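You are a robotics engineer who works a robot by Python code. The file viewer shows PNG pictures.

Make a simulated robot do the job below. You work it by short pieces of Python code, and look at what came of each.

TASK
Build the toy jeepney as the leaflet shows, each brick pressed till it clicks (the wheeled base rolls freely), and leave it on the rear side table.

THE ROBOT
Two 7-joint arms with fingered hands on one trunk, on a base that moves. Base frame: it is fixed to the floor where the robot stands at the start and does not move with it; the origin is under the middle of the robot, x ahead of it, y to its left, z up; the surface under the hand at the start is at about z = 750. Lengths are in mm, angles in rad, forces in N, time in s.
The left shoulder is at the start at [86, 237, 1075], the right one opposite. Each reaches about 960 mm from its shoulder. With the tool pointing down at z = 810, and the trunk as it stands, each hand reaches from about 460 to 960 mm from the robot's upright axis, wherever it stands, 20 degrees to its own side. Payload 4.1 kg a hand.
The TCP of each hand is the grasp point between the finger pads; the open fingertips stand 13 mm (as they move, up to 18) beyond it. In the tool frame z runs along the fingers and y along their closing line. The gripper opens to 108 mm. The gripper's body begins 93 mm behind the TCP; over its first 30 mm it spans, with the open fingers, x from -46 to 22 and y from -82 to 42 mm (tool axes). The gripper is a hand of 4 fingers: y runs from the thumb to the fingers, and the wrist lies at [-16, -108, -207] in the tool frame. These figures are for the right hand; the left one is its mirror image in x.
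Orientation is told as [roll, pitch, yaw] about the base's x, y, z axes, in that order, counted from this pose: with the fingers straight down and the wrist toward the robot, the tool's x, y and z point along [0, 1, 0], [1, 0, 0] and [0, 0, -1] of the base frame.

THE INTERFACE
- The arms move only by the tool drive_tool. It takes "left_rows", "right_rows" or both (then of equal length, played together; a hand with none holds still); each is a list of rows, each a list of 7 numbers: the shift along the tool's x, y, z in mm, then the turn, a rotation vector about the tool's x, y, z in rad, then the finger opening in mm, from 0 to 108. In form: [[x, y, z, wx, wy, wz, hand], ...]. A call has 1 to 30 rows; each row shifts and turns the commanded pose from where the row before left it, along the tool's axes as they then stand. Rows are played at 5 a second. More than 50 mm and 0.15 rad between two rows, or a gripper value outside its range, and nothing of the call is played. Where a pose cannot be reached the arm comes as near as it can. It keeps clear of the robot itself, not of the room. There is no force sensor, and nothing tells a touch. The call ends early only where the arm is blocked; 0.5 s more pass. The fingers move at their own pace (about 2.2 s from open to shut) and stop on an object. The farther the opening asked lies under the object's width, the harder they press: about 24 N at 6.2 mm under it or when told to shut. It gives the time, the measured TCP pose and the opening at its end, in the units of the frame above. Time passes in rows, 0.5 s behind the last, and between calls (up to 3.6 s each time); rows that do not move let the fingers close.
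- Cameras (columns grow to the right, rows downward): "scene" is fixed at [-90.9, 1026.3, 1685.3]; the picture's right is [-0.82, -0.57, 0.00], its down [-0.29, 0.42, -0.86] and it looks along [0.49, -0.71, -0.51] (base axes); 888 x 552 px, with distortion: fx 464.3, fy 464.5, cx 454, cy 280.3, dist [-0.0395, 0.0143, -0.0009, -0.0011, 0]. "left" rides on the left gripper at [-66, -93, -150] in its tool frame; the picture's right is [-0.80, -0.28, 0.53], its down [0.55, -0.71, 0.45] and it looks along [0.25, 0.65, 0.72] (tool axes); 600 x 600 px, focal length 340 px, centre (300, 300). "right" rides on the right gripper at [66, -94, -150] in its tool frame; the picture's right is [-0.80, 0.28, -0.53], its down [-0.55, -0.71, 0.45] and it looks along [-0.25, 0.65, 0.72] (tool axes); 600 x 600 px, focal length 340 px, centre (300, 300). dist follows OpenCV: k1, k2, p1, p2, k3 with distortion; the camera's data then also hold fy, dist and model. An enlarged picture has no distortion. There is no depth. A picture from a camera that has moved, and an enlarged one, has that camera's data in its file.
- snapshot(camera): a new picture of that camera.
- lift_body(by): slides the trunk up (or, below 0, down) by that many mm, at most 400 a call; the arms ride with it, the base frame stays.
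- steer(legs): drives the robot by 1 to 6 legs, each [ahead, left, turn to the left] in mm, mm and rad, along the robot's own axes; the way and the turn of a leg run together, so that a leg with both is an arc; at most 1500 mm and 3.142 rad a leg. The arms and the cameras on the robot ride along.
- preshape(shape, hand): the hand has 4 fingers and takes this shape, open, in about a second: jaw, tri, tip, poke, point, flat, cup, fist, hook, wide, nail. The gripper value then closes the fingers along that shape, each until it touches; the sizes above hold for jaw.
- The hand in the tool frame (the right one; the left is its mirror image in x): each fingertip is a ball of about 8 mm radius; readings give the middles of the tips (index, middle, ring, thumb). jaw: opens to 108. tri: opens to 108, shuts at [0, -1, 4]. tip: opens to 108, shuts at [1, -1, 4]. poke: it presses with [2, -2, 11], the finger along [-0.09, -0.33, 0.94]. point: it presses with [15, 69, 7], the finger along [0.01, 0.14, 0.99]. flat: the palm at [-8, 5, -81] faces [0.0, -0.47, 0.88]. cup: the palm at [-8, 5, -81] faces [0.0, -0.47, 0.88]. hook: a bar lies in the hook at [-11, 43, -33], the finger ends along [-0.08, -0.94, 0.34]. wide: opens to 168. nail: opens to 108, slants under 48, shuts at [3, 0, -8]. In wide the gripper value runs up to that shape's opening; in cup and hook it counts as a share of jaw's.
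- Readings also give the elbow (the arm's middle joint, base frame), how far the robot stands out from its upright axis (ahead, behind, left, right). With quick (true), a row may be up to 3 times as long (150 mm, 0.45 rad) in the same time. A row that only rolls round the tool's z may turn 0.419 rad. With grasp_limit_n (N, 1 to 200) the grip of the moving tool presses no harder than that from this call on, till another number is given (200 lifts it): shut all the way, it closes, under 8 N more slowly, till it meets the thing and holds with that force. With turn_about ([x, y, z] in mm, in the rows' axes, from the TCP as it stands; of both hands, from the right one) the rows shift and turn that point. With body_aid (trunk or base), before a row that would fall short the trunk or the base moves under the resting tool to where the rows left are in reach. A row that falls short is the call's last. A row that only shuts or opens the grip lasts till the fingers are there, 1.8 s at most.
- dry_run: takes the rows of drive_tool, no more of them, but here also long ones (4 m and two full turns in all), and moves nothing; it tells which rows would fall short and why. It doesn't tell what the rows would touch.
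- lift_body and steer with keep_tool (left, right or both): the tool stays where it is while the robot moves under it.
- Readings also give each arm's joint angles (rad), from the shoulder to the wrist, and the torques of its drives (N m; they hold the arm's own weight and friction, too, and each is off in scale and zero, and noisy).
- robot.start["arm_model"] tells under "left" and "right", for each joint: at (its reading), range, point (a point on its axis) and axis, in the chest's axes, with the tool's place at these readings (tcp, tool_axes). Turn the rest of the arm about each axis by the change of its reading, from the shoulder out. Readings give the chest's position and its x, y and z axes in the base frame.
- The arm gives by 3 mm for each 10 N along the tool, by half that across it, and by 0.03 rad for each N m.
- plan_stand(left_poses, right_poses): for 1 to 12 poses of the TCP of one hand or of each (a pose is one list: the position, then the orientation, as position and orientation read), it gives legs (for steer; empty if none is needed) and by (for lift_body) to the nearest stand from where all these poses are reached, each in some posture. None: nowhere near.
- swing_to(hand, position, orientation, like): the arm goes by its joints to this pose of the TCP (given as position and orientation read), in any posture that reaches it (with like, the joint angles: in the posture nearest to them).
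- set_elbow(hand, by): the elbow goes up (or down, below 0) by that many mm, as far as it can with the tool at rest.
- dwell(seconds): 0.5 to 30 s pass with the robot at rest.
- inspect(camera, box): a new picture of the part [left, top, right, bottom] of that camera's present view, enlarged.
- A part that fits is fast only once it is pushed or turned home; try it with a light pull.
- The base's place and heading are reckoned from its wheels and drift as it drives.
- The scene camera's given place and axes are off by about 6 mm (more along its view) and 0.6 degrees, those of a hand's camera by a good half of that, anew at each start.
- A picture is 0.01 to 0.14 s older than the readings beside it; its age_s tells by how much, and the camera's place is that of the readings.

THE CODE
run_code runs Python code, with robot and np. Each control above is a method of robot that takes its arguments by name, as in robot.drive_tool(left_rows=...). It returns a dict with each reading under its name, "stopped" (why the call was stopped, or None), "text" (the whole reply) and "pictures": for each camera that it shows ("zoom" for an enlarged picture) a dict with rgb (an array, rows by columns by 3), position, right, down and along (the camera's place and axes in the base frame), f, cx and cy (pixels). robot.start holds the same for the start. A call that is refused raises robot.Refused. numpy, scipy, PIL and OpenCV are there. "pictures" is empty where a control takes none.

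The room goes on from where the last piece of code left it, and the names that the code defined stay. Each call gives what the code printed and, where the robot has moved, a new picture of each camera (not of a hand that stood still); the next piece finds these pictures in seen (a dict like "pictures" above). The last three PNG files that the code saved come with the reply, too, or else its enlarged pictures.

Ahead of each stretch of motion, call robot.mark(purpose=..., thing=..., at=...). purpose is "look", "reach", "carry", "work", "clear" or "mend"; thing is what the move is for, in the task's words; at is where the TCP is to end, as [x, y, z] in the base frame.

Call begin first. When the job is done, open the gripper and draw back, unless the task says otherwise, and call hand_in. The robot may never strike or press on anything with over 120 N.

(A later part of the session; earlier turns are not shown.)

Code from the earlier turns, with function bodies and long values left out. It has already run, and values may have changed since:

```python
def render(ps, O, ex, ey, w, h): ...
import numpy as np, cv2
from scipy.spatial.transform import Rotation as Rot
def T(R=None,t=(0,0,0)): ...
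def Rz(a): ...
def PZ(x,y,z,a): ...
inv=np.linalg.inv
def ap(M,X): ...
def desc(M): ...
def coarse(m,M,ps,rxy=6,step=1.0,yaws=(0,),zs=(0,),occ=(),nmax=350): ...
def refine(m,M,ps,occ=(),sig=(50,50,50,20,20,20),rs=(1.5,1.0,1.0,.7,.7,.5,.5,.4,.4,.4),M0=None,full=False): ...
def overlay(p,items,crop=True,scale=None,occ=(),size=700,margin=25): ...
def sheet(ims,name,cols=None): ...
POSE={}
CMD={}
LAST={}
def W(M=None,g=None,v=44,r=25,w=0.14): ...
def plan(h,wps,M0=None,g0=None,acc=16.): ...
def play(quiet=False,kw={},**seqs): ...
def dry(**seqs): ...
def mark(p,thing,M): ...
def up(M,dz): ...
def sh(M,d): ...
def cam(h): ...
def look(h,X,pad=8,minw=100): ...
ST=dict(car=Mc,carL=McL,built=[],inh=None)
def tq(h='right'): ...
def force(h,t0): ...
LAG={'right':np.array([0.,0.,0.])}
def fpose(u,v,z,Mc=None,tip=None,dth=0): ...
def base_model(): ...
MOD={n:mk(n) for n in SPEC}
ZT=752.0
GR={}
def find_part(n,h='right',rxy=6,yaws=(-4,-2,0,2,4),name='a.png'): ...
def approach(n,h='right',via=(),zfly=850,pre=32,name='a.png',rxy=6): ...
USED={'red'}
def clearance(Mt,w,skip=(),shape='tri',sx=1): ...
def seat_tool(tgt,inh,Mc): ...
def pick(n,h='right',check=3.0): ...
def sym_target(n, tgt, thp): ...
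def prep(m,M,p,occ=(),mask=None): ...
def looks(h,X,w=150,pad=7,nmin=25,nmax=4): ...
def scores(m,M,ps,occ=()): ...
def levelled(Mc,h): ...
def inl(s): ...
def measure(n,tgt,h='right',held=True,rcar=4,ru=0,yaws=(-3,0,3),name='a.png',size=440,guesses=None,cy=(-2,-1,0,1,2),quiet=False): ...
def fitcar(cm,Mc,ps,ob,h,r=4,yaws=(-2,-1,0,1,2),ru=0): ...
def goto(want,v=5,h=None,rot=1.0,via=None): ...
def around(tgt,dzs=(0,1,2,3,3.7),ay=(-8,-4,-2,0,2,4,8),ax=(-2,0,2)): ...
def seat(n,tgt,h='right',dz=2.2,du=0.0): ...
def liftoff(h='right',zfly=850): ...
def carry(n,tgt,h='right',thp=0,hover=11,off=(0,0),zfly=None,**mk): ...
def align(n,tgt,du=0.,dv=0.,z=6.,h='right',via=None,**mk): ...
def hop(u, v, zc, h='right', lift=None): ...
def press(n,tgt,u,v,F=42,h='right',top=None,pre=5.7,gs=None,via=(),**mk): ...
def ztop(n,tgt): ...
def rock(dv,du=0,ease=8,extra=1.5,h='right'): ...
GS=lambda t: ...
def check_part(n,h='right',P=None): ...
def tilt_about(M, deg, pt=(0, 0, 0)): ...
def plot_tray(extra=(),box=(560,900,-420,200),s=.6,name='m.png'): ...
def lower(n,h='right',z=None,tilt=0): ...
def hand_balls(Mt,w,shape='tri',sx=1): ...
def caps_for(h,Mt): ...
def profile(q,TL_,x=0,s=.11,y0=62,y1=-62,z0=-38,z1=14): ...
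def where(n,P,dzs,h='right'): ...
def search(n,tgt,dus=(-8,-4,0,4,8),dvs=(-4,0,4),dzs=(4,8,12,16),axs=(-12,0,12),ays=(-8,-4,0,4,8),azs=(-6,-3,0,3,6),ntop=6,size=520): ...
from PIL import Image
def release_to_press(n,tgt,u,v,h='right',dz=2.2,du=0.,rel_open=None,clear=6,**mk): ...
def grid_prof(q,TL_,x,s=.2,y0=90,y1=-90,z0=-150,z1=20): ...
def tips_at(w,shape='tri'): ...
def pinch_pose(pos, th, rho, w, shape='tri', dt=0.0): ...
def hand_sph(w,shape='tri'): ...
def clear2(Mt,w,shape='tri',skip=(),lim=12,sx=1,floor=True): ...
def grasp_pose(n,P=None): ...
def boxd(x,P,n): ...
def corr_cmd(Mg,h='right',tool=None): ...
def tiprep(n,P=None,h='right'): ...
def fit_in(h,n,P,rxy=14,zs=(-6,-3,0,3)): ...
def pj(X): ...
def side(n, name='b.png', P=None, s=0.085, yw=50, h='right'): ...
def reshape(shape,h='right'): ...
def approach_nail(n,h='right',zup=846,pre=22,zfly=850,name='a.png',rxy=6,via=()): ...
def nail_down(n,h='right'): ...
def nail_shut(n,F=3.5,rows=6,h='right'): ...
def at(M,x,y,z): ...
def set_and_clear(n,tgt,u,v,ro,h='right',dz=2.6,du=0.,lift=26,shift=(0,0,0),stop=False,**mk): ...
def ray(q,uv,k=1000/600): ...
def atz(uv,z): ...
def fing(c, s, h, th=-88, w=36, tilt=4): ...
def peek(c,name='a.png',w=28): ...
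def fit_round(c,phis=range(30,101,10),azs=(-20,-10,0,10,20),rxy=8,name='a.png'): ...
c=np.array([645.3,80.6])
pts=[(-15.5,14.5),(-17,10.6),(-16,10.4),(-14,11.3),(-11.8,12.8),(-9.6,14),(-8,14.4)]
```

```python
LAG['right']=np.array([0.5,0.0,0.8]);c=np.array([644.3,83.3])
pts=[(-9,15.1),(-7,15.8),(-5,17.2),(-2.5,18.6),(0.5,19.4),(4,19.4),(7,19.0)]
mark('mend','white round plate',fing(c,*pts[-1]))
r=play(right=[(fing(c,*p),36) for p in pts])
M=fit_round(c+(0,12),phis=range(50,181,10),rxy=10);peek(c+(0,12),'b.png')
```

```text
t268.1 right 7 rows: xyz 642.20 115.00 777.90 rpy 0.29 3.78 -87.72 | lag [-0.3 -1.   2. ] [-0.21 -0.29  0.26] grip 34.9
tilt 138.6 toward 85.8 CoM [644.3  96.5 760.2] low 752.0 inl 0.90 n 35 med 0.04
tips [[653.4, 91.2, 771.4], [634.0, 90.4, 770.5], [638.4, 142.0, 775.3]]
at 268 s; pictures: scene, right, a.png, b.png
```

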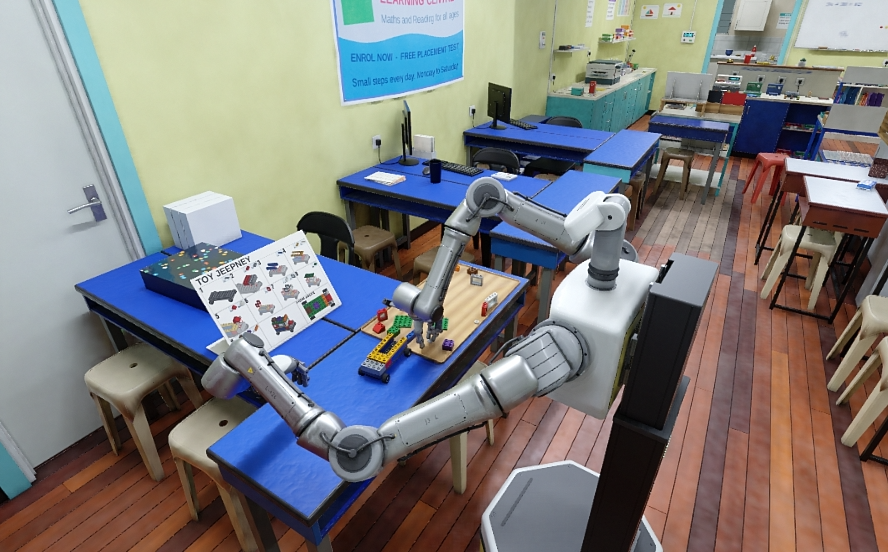

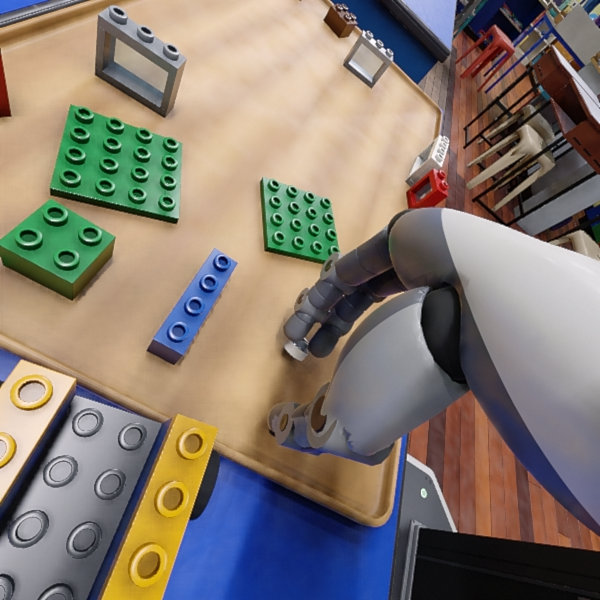

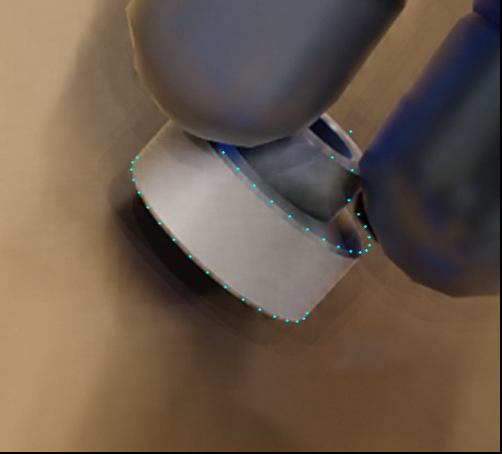

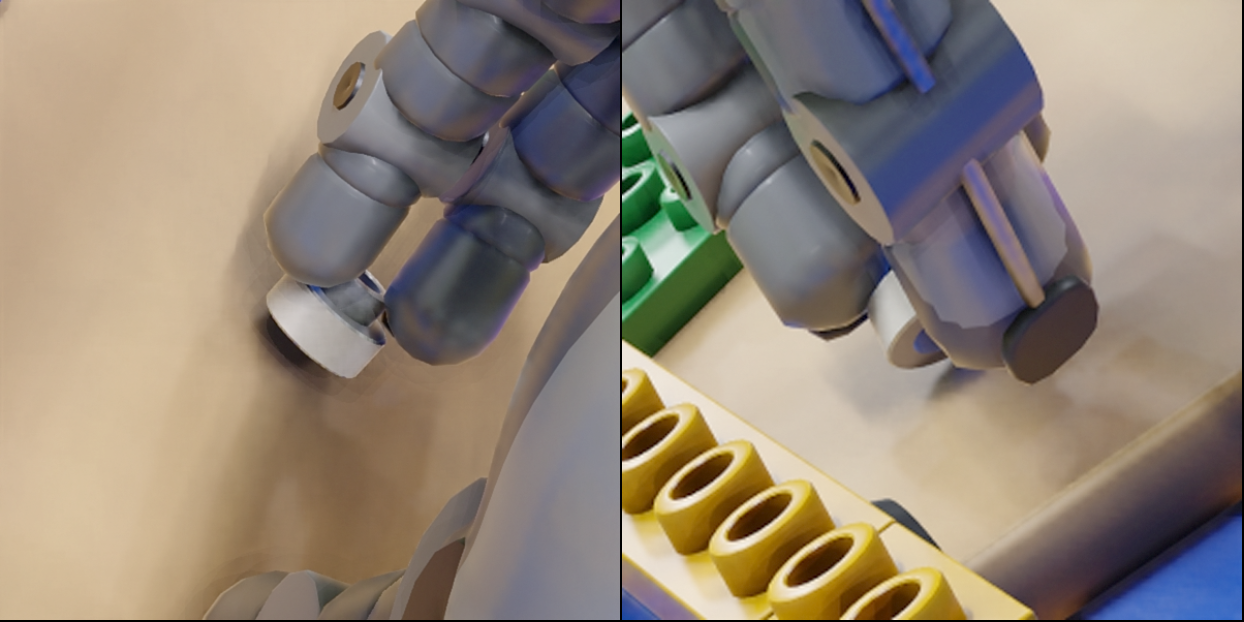

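```python
pts=[(8,21),(8.5,25),(6,30),(1,32)]
mark('mend','white round plate',fing(c,*pts[-1]))
r=play(right=[(fing(c,*p),36) for p in pts])
M=fit_round(c+(0,13),phis=list(range(50,181,26)),rxy=10);peek(c+(0,12),'b.png')
```

```text
t269.4 right 4 rows: xyz 643.20 109.20 789.50 rpy 0.17 4.01 -87.55 | lag [ 0.5 -0.8  0.6] [ 0.02 -0.17  0.44] grip 34.7
tilt 179.6 toward 130.1 CoM [643.8 102.4 755.9] low 751.8 inl 0.92 n 56 med 0.03
tips [[652.4, 83.0, 782.8], [633.6, 81.7, 782.4], [638.0, 133.3, 787.3]]
at 269 s; pictures: scene, right, a.png, b.png
```

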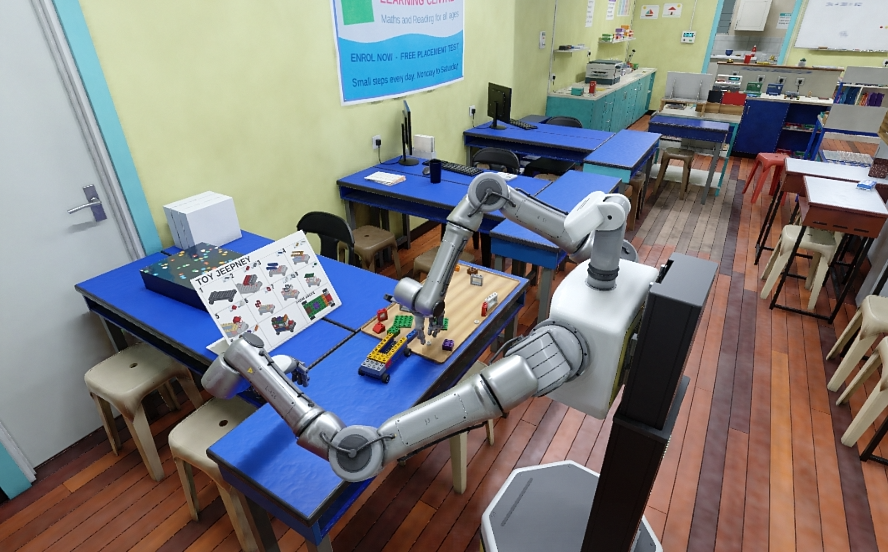

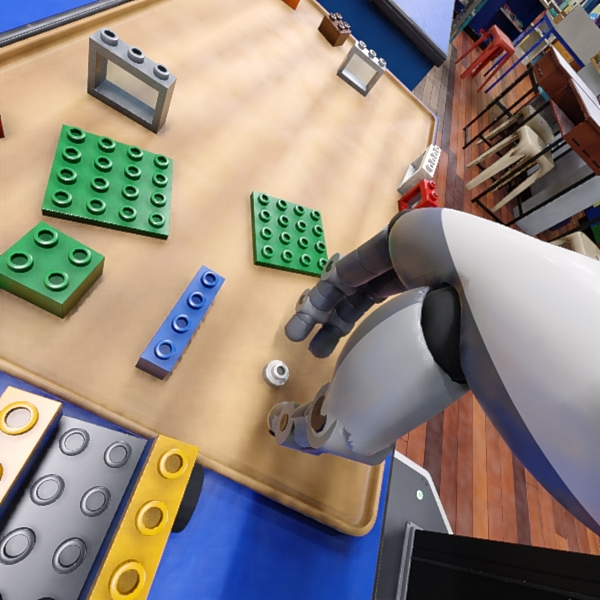

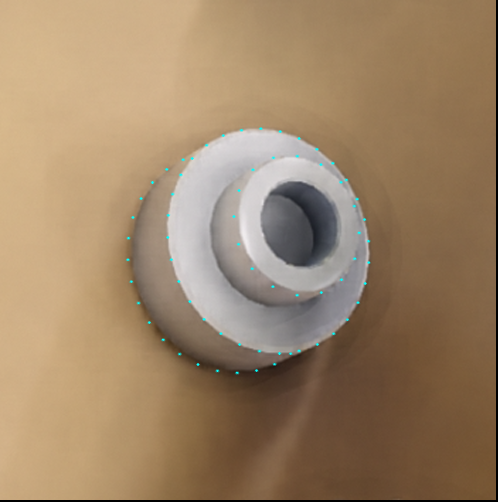

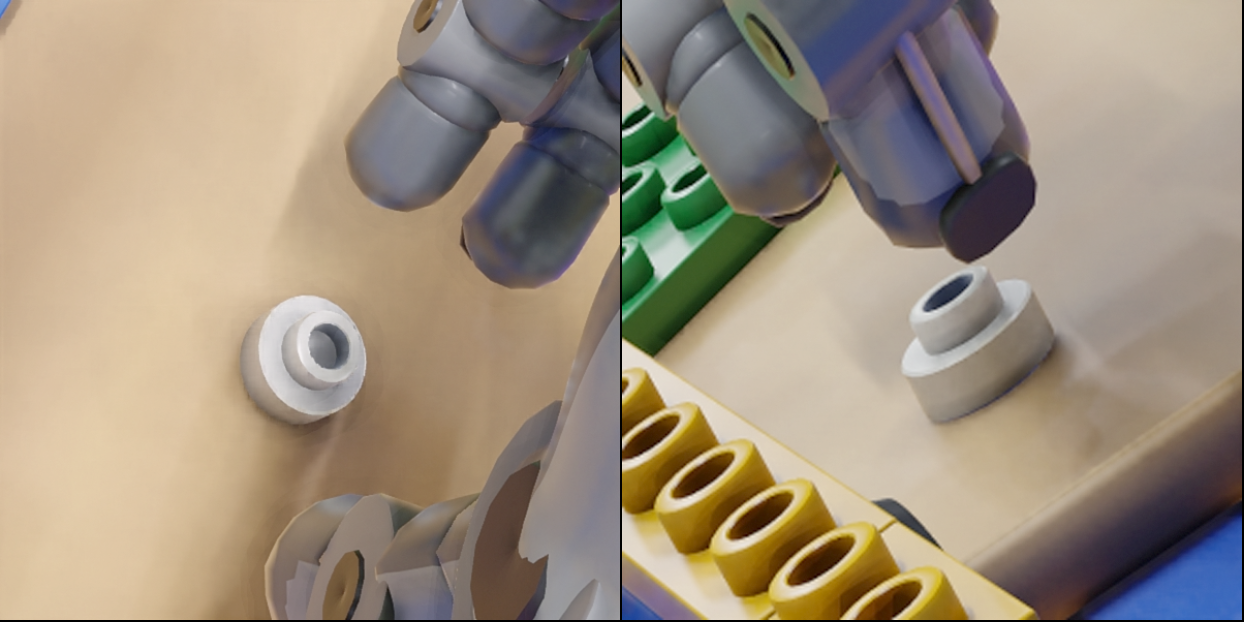

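```python
USED.add('rU');n='rA';POSE[n]=PZ(643.8,102.4,752,0)
GR[n]=dict(name='white round plate',th=10,z=13.0,w=9.5,open=21,sq=4,shape='tri',off=(0,-0.8))
Mg=grasp_pose(n);print(clear2(Mg,21,skip=(n,),floor=False,lim=8));mark('reach','white round plate',Mg)
s=plan('right',[W(up(Mg,22),21,v=20)]);assert dry(right=s).startswith('every')
play(right=s);find_part(n,name=None,rxy=4)
Mg=grasp_pose(n);Mgc=corr_cmd(Mg);ST['t0']=tq('right')
play(right=plan('right',[W(up(Mgc,7),21,v=10,r=2),W(Mgc,21,v=3.5)]));print('force',force('right',ST['t0']))
M=check_part(n);tiprep(n,M);ST['dL']=np.array([0,-5,-4.]);side(n,yw=40)
```

```text
{}
t272.9 right 15 rows: xyz 642.80 101.30 788.40 rpy -0.17 -0.11 10.20 | lag [-0.2 -1.   1.4] [-0.15 -0.14  0.2 ] grip 20.7
rA xyz 646.13 102.43 751.69 rpy 0.02 0.05 0.00 inl 0.79 n 53 med 0.09 moved [ 2.3  0.  -0.3]
t274.1 right 4 rows: xyz 644.00 102.60 767.30 rpy -0.11 0.23 10.31 | lag [0.1 0.9 4.8] [-0.26  0.15  0.41] grip 21.1
force [-3.6 -1.9 10.2]
in tool xyz 2.02 -0.60 12.89 rpy -179.72 -1.17 100.20 inl 0.99 n 60 med 0.06 | z 755.0 tips [[9.0, 18.0, 3.1], [-10.5, 19.5, 3.7], [-26.6, -8.4, -59.6], [-1.3, -19.6, 3.6]]
   tips in part frame [[17.2, 11.4, 9.1], [22.1, -7.5, 8.6], [-18.0, -5.4, 8.8]] tool [[9.0, 18.0, 3.1], [-10.5, 19.5, 3.7], [-1.3, -19.6, 3.6]]
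at 274 s; pictures: scene, right, a.png, b.png
```

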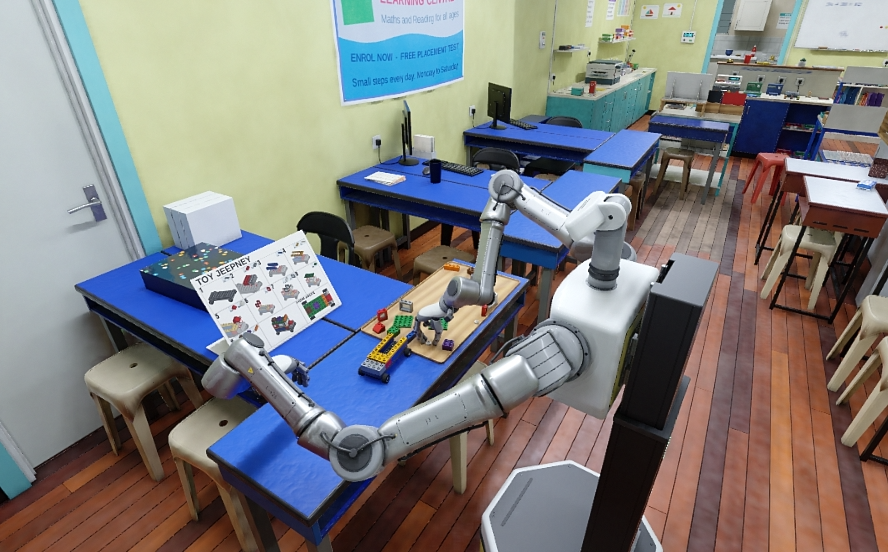

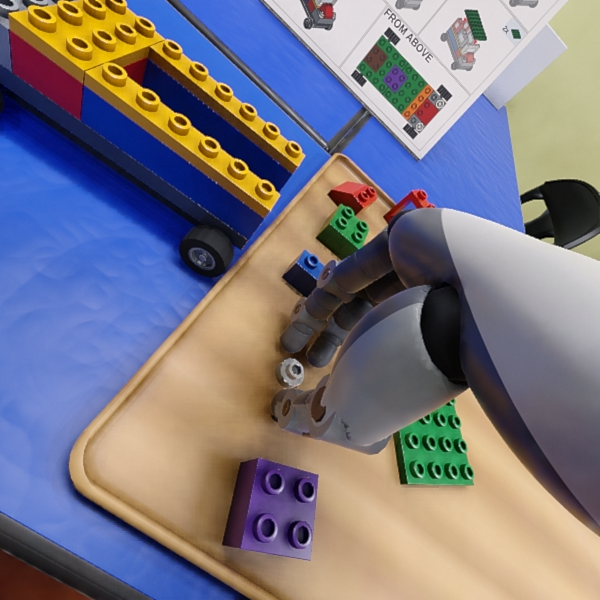

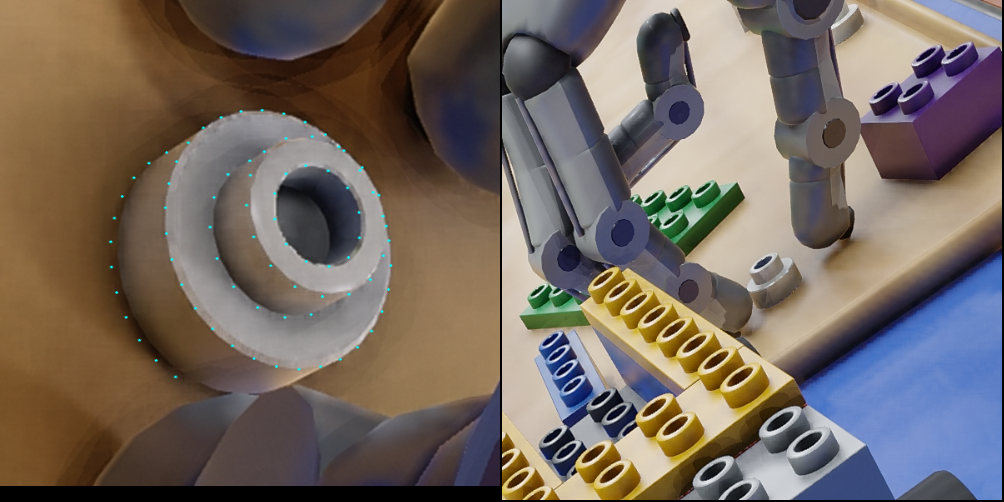

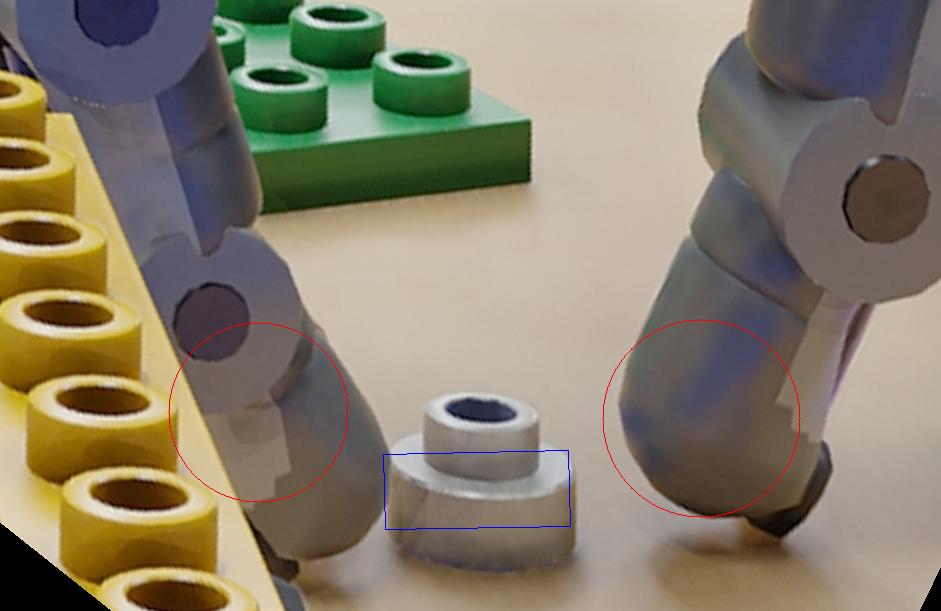

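```python
Mgc=up(CMD['right'],2.3)
play(right=[(Mgc,3.)]*6,kw=dict(grasp_limit_n=2));print('force',force('right',ST['t0']))
M=check_part(n,P=up(POSE[n],1));tiprep(n,M);side(n,yw=40)
```

```text
t275.7 right 6 rows: xyz 644.50 102.50 767.00 rpy -0.11 -0.06 10.20 | lag [0.6 0.8 2.2] [-0.21 -0.13  0.29] grip 6.2
force [-2.4 -1.5  2.8]
in tool xyz 2.75 -4.85 4.16 rpy 175.37 -1.84 100.17 inl 0.55 n 21 med 0.07 | z 762.7 tips [[9.1, 7.9, 4.2], [-9.8, 9.3, 4.1], [-27.1, -6.6, -62.7], [0.9, -8.4, 1.4]]
   tips in part frame [[11.3, 9.1, 0.1], [16.0, -9.2, 0.2], [-3.3, -1.9, 2.9]] tool [[9.1, 7.9, 4.2], [-9.8, 9.3, 4.1], [0.9, -8.4, 1.4]]
at 276 s; pictures: scene, right, a.png, b.png
```

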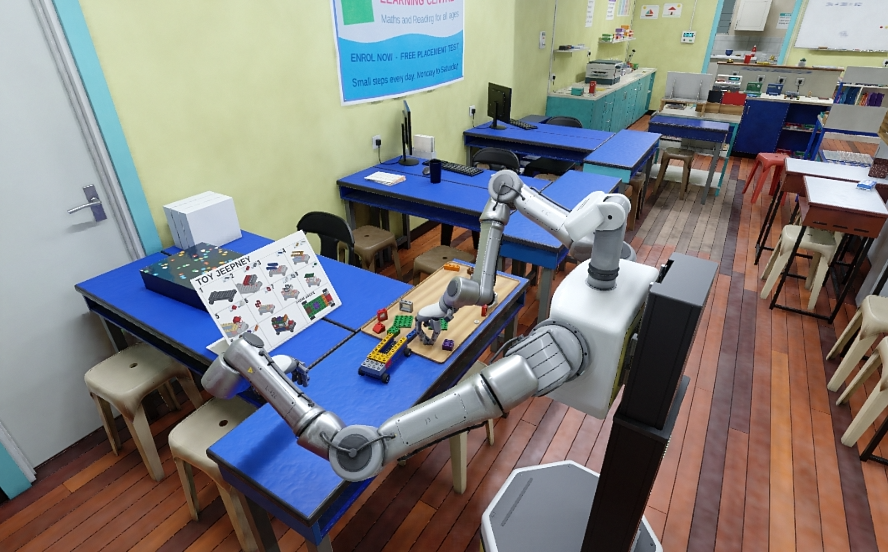

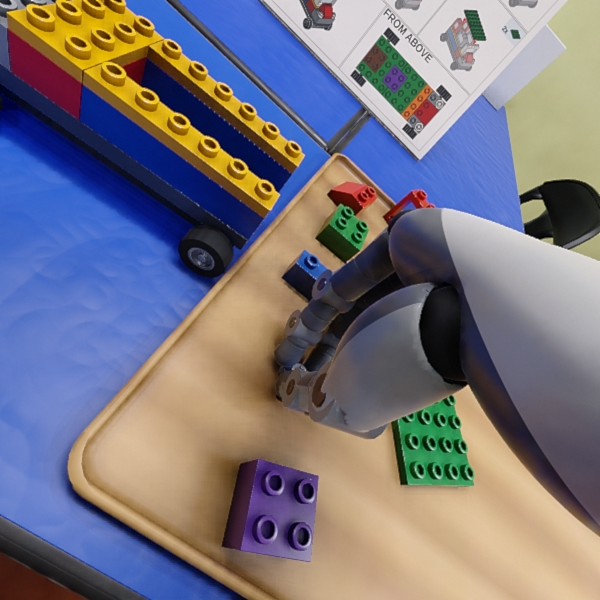

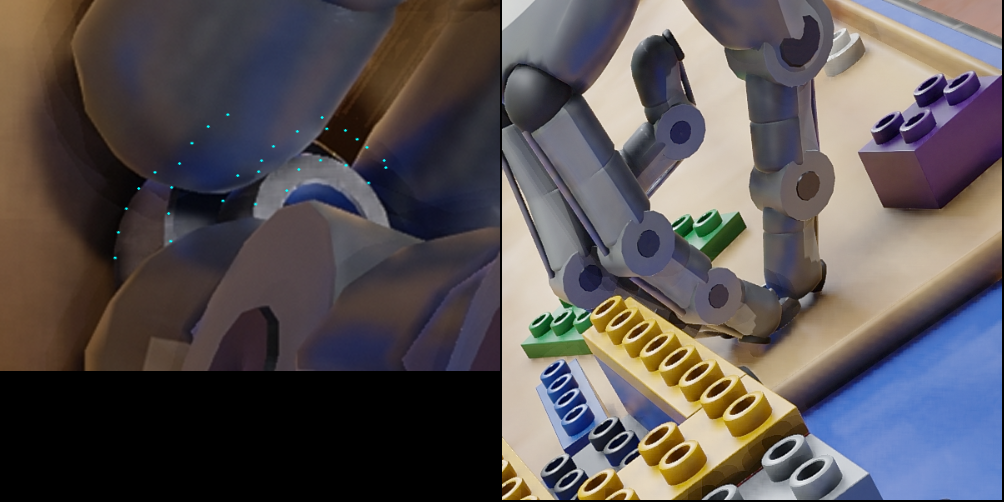

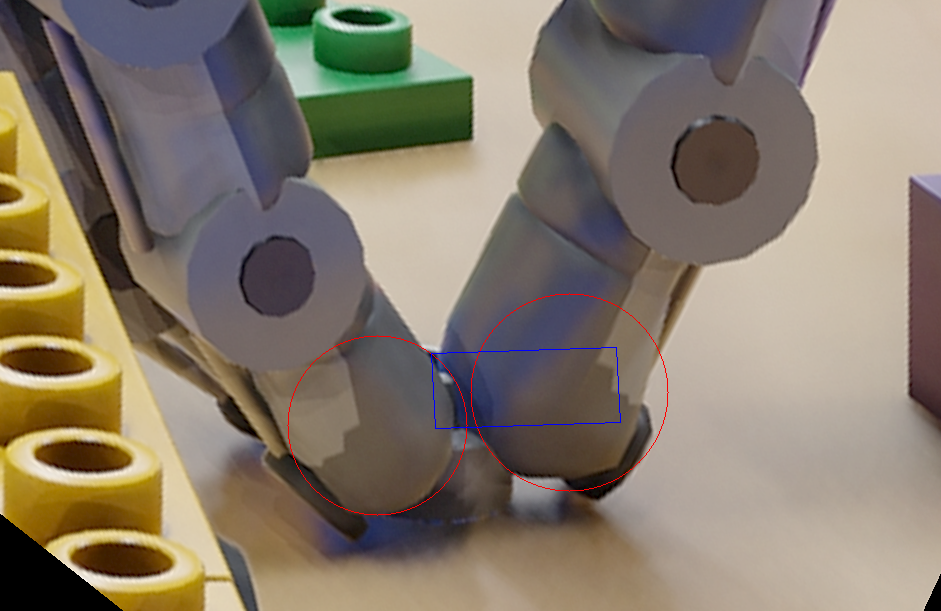

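```python
mark('carry','white round plate',up(Mgc,7))
play(right=[(up(Mgc,3),3.),(up(Mgc,7.5),3.)]);print(LAST['right_fingertips'])
def side2(name='b.png',s=.07,yw=30,z0=-12,z1=28,h='right',dL=(0,-5,-4)):
    Tt=cam(h)['tool'];o='left' if h=='right' else 'right';TL_=sh(Tt,dL)
    q=look(o,ap(TL_,np.array([[a,b,c] for a in(-6,6) for b in(-yw,yw) for c in(z0,z1)])),1,minw=40)
    im=render([q],ap(TL_,[0,yw,z0]),-TL_[:3,1]*s,TL_[:3,2]*s,int(2*yw/s),int((z1-z0)/s));im=(255*(im/255.)**.5).astype(np.uint8)
    q2=look(h,ap(Tt,np.array([[a,b,c] for a in(-14,14) for b in(-14,14) for c in(z0+12,z1-8)])),1,minw=40)
    sheet([im,cv2.resize((255*(q2['rgb']/255.)**.5).astype(np.uint8),(im.shape[0],)*2)],name)
side2()
```

```text
t276.6 right 2 rows: xyz 645.10 101.70 773.70 rpy -0.11 -0.06 10.20 | lag [ 1.2 -0.   1.4] [-0.21 -0.13  0.29] grip 4.6
[[9.1, 7.9, 4.2], [-10.7, 9.3, 3.8], [-27.1, -6.7, -65.3], [0.4, -8.3, 3.3]]
at 277 s; pictures: scene, right, b.png
```

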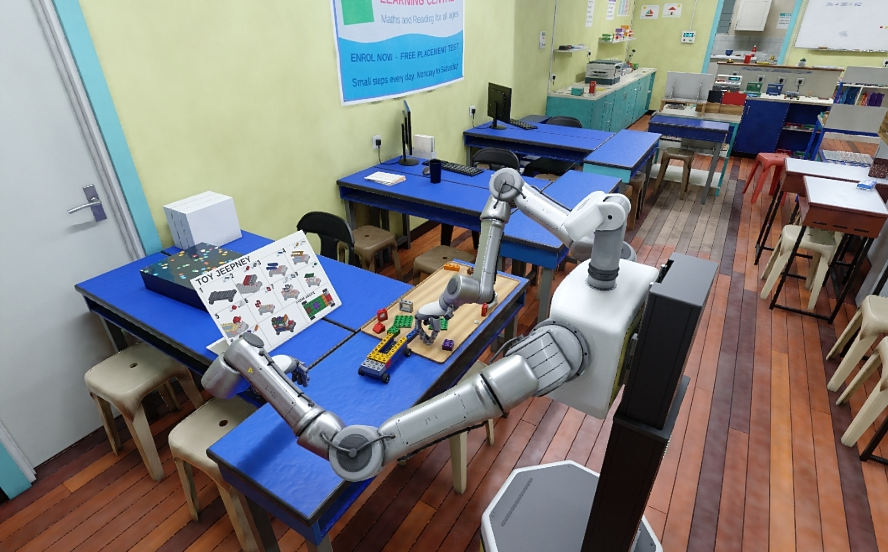

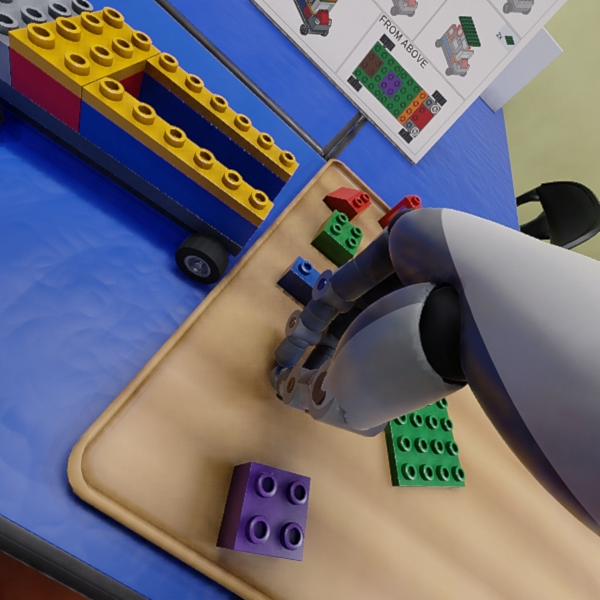

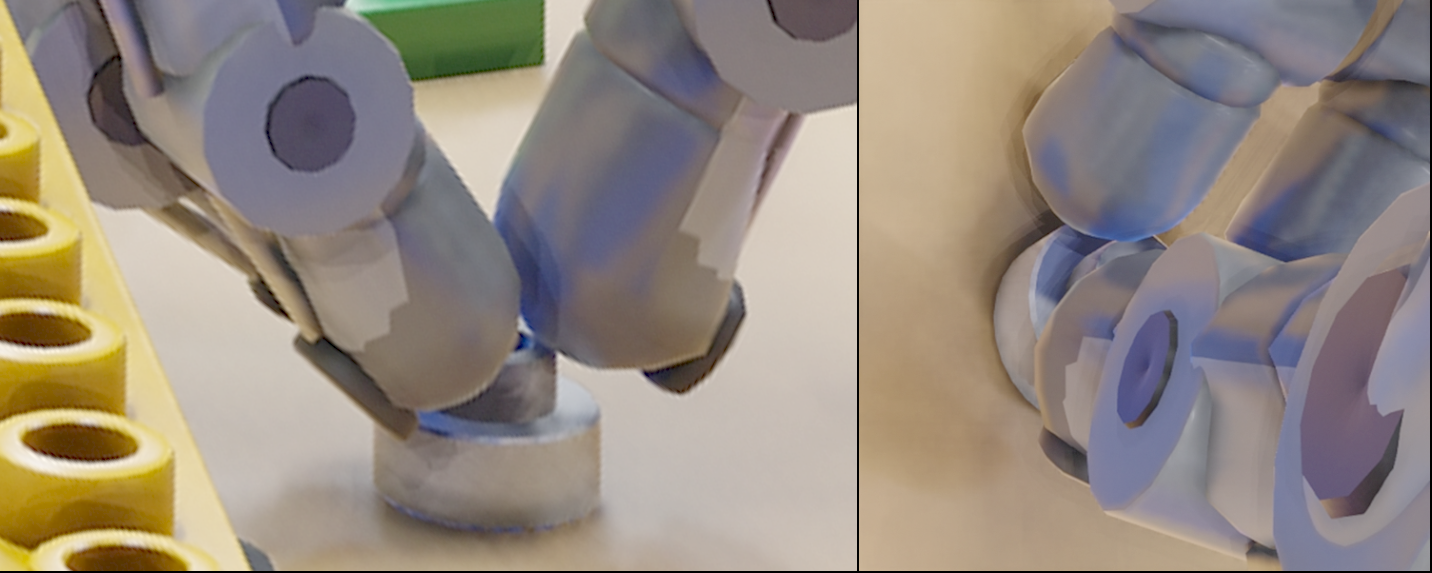

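```python
GR[n]=dict(name='white round plate',th=10,z=5.0,w=15.6,open=19,shape='nail',off=(-0.5,0.4))
M0=CMD['right'];mark('mend','white round plate',grasp_pose(n))
play(right=plan('right',[W(up(M0,28),v=14)]),quiet=True,kw=dict(grasp_limit_n=200));reshape('nail')
Mh=up(M0,6);s=[(up(M0,28),19)]*3+plan('right',[W(Mh,19,v=6)],M0=up(M0,28),g0=19)
play(right=s);print(LAST['right_fingertips'])
find_part(n,name=None,rxy=5)
Mg=grasp_pose(n);Mgc=corr_cmd(Mg);print(clearance(Mg,19,(n,),'nail'))
play(right=plan('right',[W(up(Mgc,6),19,v=10,r=2),W(Mgc,19,v=3.5)]))
M=check_part(n);ST['dL']=np.array([0,-5,-4.]);side(n,yw=40)
```

```text
t282.4 right 7 rows: xyz 644.50 102.40 779.50 rpy -0.11 -0.06 10.20 | lag [0.6 0.7 1.2] [-0.21 -0.13  0.29] grip 17.7
[[2.1, 16.6, -6.5], [-10.3, -4.0, -50.8], [-27.1, -7.2, -59.5], [-0.3, -17.9, -8.1]]
rA xyz 645.35 103.39 752.25 rpy 0.04 -0.00 0.00 inl 0.85 n 51 med 0.08 moved [-0.8  1.   0.6]
[('purple', 7.3), ('sblue', 5.4)]
t283.6 right 4 rows: xyz 644.30 100.90 758.30 rpy -0.11 -0.06 10.20 | lag [ 0.5 -0.2  1.8] [-0.29 -0.15  0.41] grip 17.7
in tool xyz 2.37 -1.87 3.34 rpy -179.54 -1.17 100.26 inl 0.90 n 49 med 0.07 | z 754.3 tips [[2.1, 16.6, -6.5], [-10.3, -4.0, -50.8], [-27.1, -7.2, -59.5], [-0.3, -17.9, -8.1]]
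at 284 s; pictures: scene, right, a.png, b.png
```

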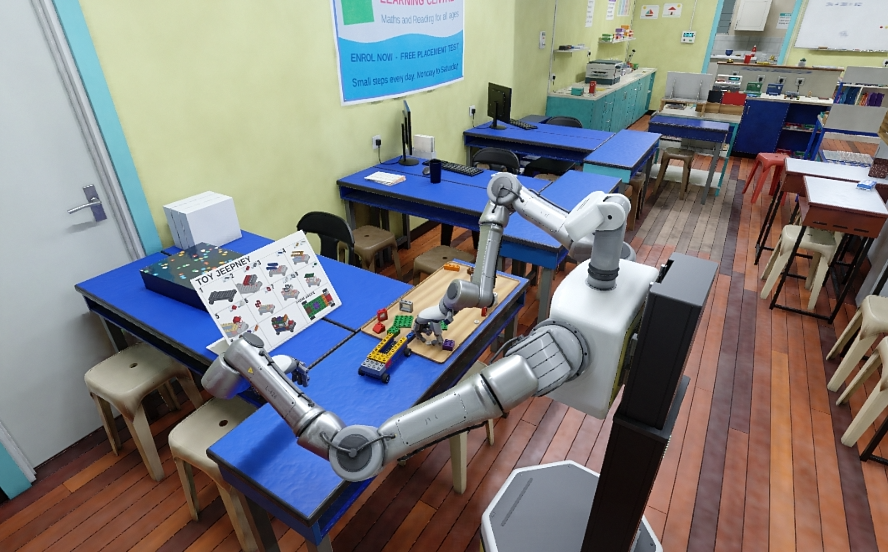

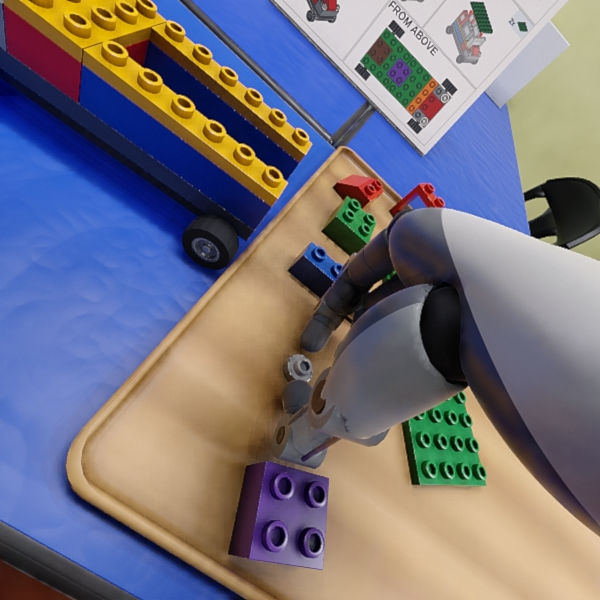

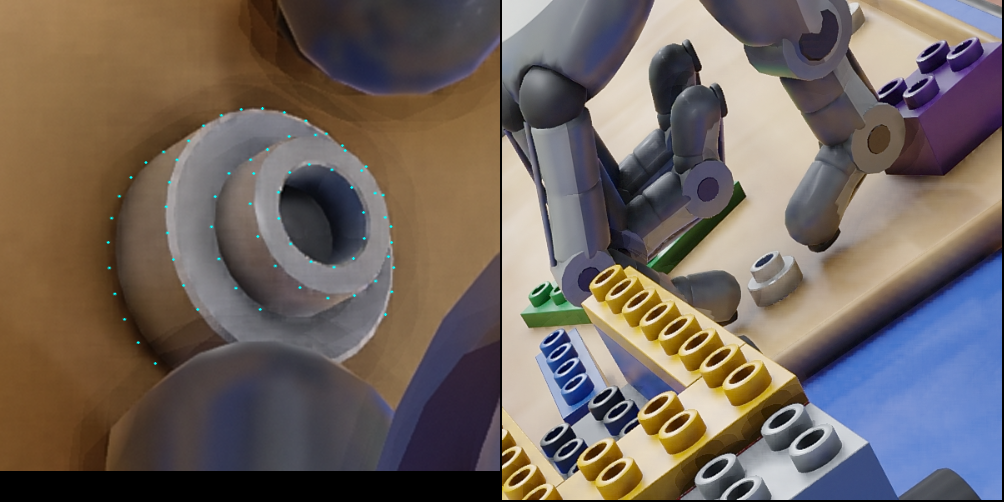

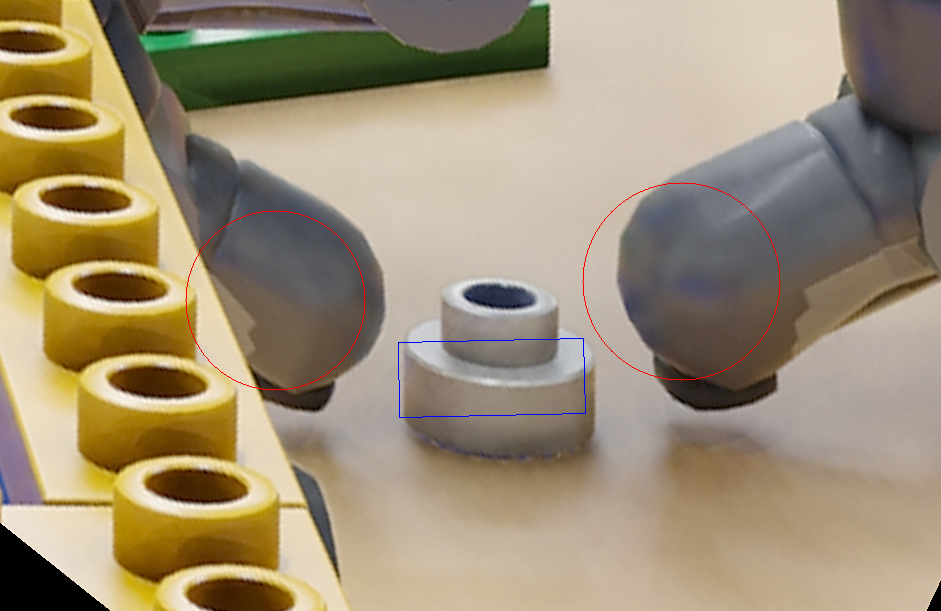

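```python
Mgc=up(CMD['right']@T(t=(1.7,-0.3,0)),0.4);mark('reach','white round plate',Mgc)
play(right=[(Mgc,12.5)]);M=check_part(n,P=ST['pM'])
play(right=[(Mgc,5.)]*3+[(up(Mgc,2.5),5.),(up(Mgc,5.5),5.)],kw=dict(grasp_limit_n=1.5));print(LAST['right_fingertips'])
def both(name,P,h='right'):
    Tt=cam(h)['tool'];TL_=sh(Tt,ST['dL']);s=.05;yw=16
    q=look('left',ap(TL_,np.array([[a,b,c] for a in(-6,6) for b in(-yw,yw) for c in(-14,12)])),1,minw=30)
    im=render([q],ap(TL_,[0,yw,-14]),-TL_[:3,1]*s,TL_[:3,2]*s,int(2*yw/s),int(26/s));im=(255*(im/255.)**.6).astype(np.uint8)
    q2=look(h,ap(Tt,np.array([[a,b,c] for a in(-11,11) for b in(-12,12) for c in(-8,7)])),1,minw=30)
    im2=cv2.resize((255*(q2['rgb']/255.)**.6).astype(np.uint8),(im.shape[0],)*2);SEQ.append(np.hstack([im,im2]));Image.fromarray(np.vstack(SEQ[-3:])).save(name)
SEQ=[];M=where(n,ST['pM'],(0,2,4));both('b.png',M)
```

```text
t284.2 right 1 rows: xyz 644.20 102.90 758.40 rpy -0.11 -0.06 10.20 | lag [1.  0.2 1.5] [-0.29 -0.15  0.41] grip 11.4
in tool xyz -2.36 -5.79 4.86 rpy 179.33 -0.56 100.19 inl 0.87 n 15 med 0.08 | z 754.1 tips [[3.0, 13.3, -7.6], [-9.3, -4.2, -52.9], [-27.1, -7.2, -59.5], [2.2, -12.4, -8.9]]
t286.0 right 5 rows: xyz 643.10 102.80 763.50 rpy -0.11 -0.06 10.20 | lag [-0.1  0.1  1.1] [-0.29 -0.15  0.41] grip 6.1
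[[2.8, 10.1, -7.1], [-8.6, -4.2, -50.1], [-27.0, -8.1, -60.5], [2.2, -10.8, -8.8]]
rA xyz 641.22 101.10 758.64 rpy -0.23 -1.57 -0.02 inl 0.62 n 8 med 0.02 | in tool xyz -2.88 -4.60 5.01 rpy 179.97 1.59 100.17
at 286 s; pictures: scene, right, a.png, b.png
```

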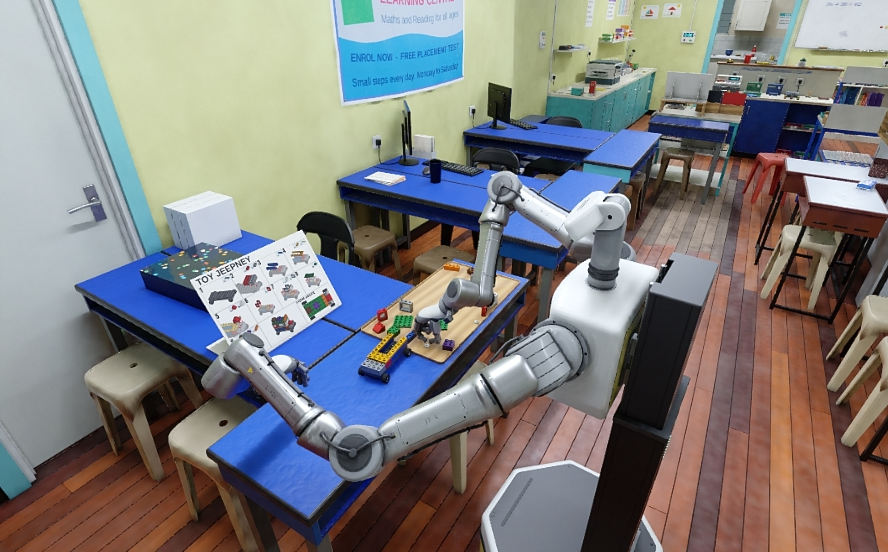

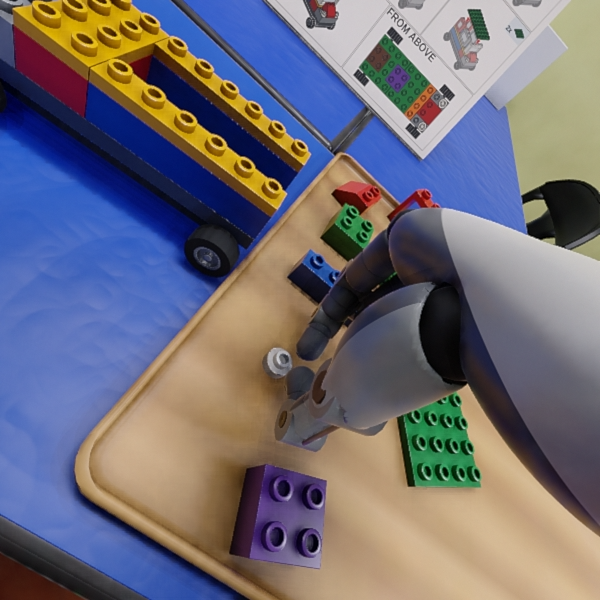

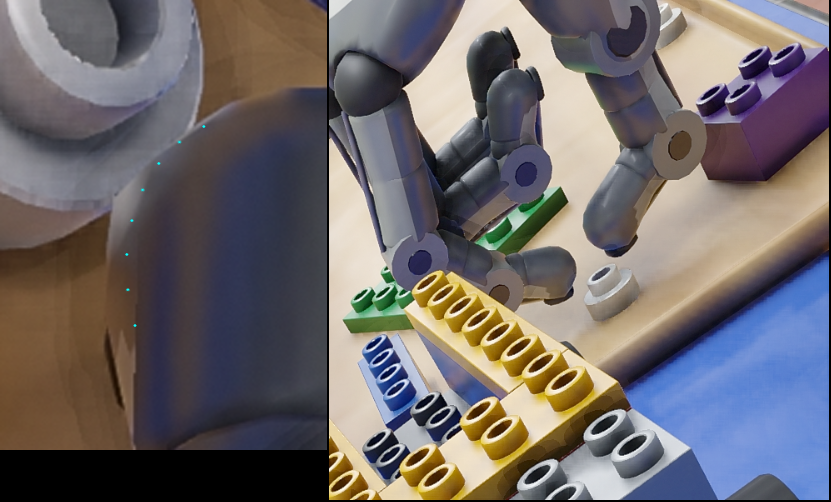

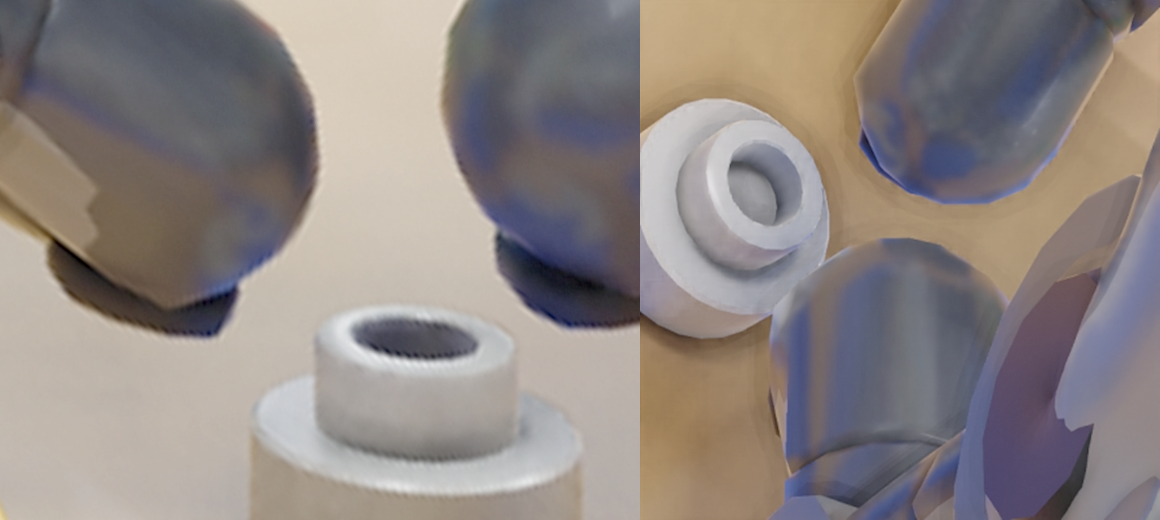

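```python
Tt=cam('right')['tool'];g0=ap(Tt,(11.5,-0.5,11));POSE[n]=PZ(g0[0],g0[1],752.2,0)
find_part(n,rxy=6,name=None);print(desc(inv(Tt)@POSE[n]))
GR[n].update(off=(0.8,0.4),z=5.0,open=17.5)
Mg=grasp_pose(n);Mgc=corr_cmd(Mg);mark('mend','white round plate',Mgc);M0=CMD['right'];print(clearance(Mg,18,(n,),'nail'))
s=[(M0,17.5),(M0,17.5)]+plan('right',[W(up(Mgc,3),17.5,v=7,r=2),W(Mgc,17.5,v=3)],M0=M0,g0=17.5)
r=play(right=s,kw=dict(grasp_limit_n=200))
ST['pM']=POSE[n];M=check_part(n);ST['dL']=np.array([0,-5,-4.]);side(n,yw=40)
```

```text
rA xyz 643.20 116.20 752.45 rpy -0.03 -0.04 0.00 inl 0.90 n 66 med 0.08 moved [0.5 0.2 0.3]
xyz 11.65 0.02 11.14 rpy -179.83 0.06 100.14
[('purple', 11.5), ('sblue', 6.6)]
t287.9 right 5 rows: xyz 642.10 116.00 758.30 rpy 0.23 -0.17 10.14 | lag [0.7 1.  2. ] [-0.01 -0.17  0.39] grip 16.6
in tool xyz -0.92 0.49 6.22 rpy 178.73 0.99 100.07 inl 0.90 n 45 med 0.08 | z 751.1 tips [[2.4, 15.3, -7.2], [-8.6, -4.2, -50.1], [-27.0, -8.1, -60.5], [0.9, -16.8, -8.8]]
at 288 s; pictures: scene, right, a.png, b.png
```

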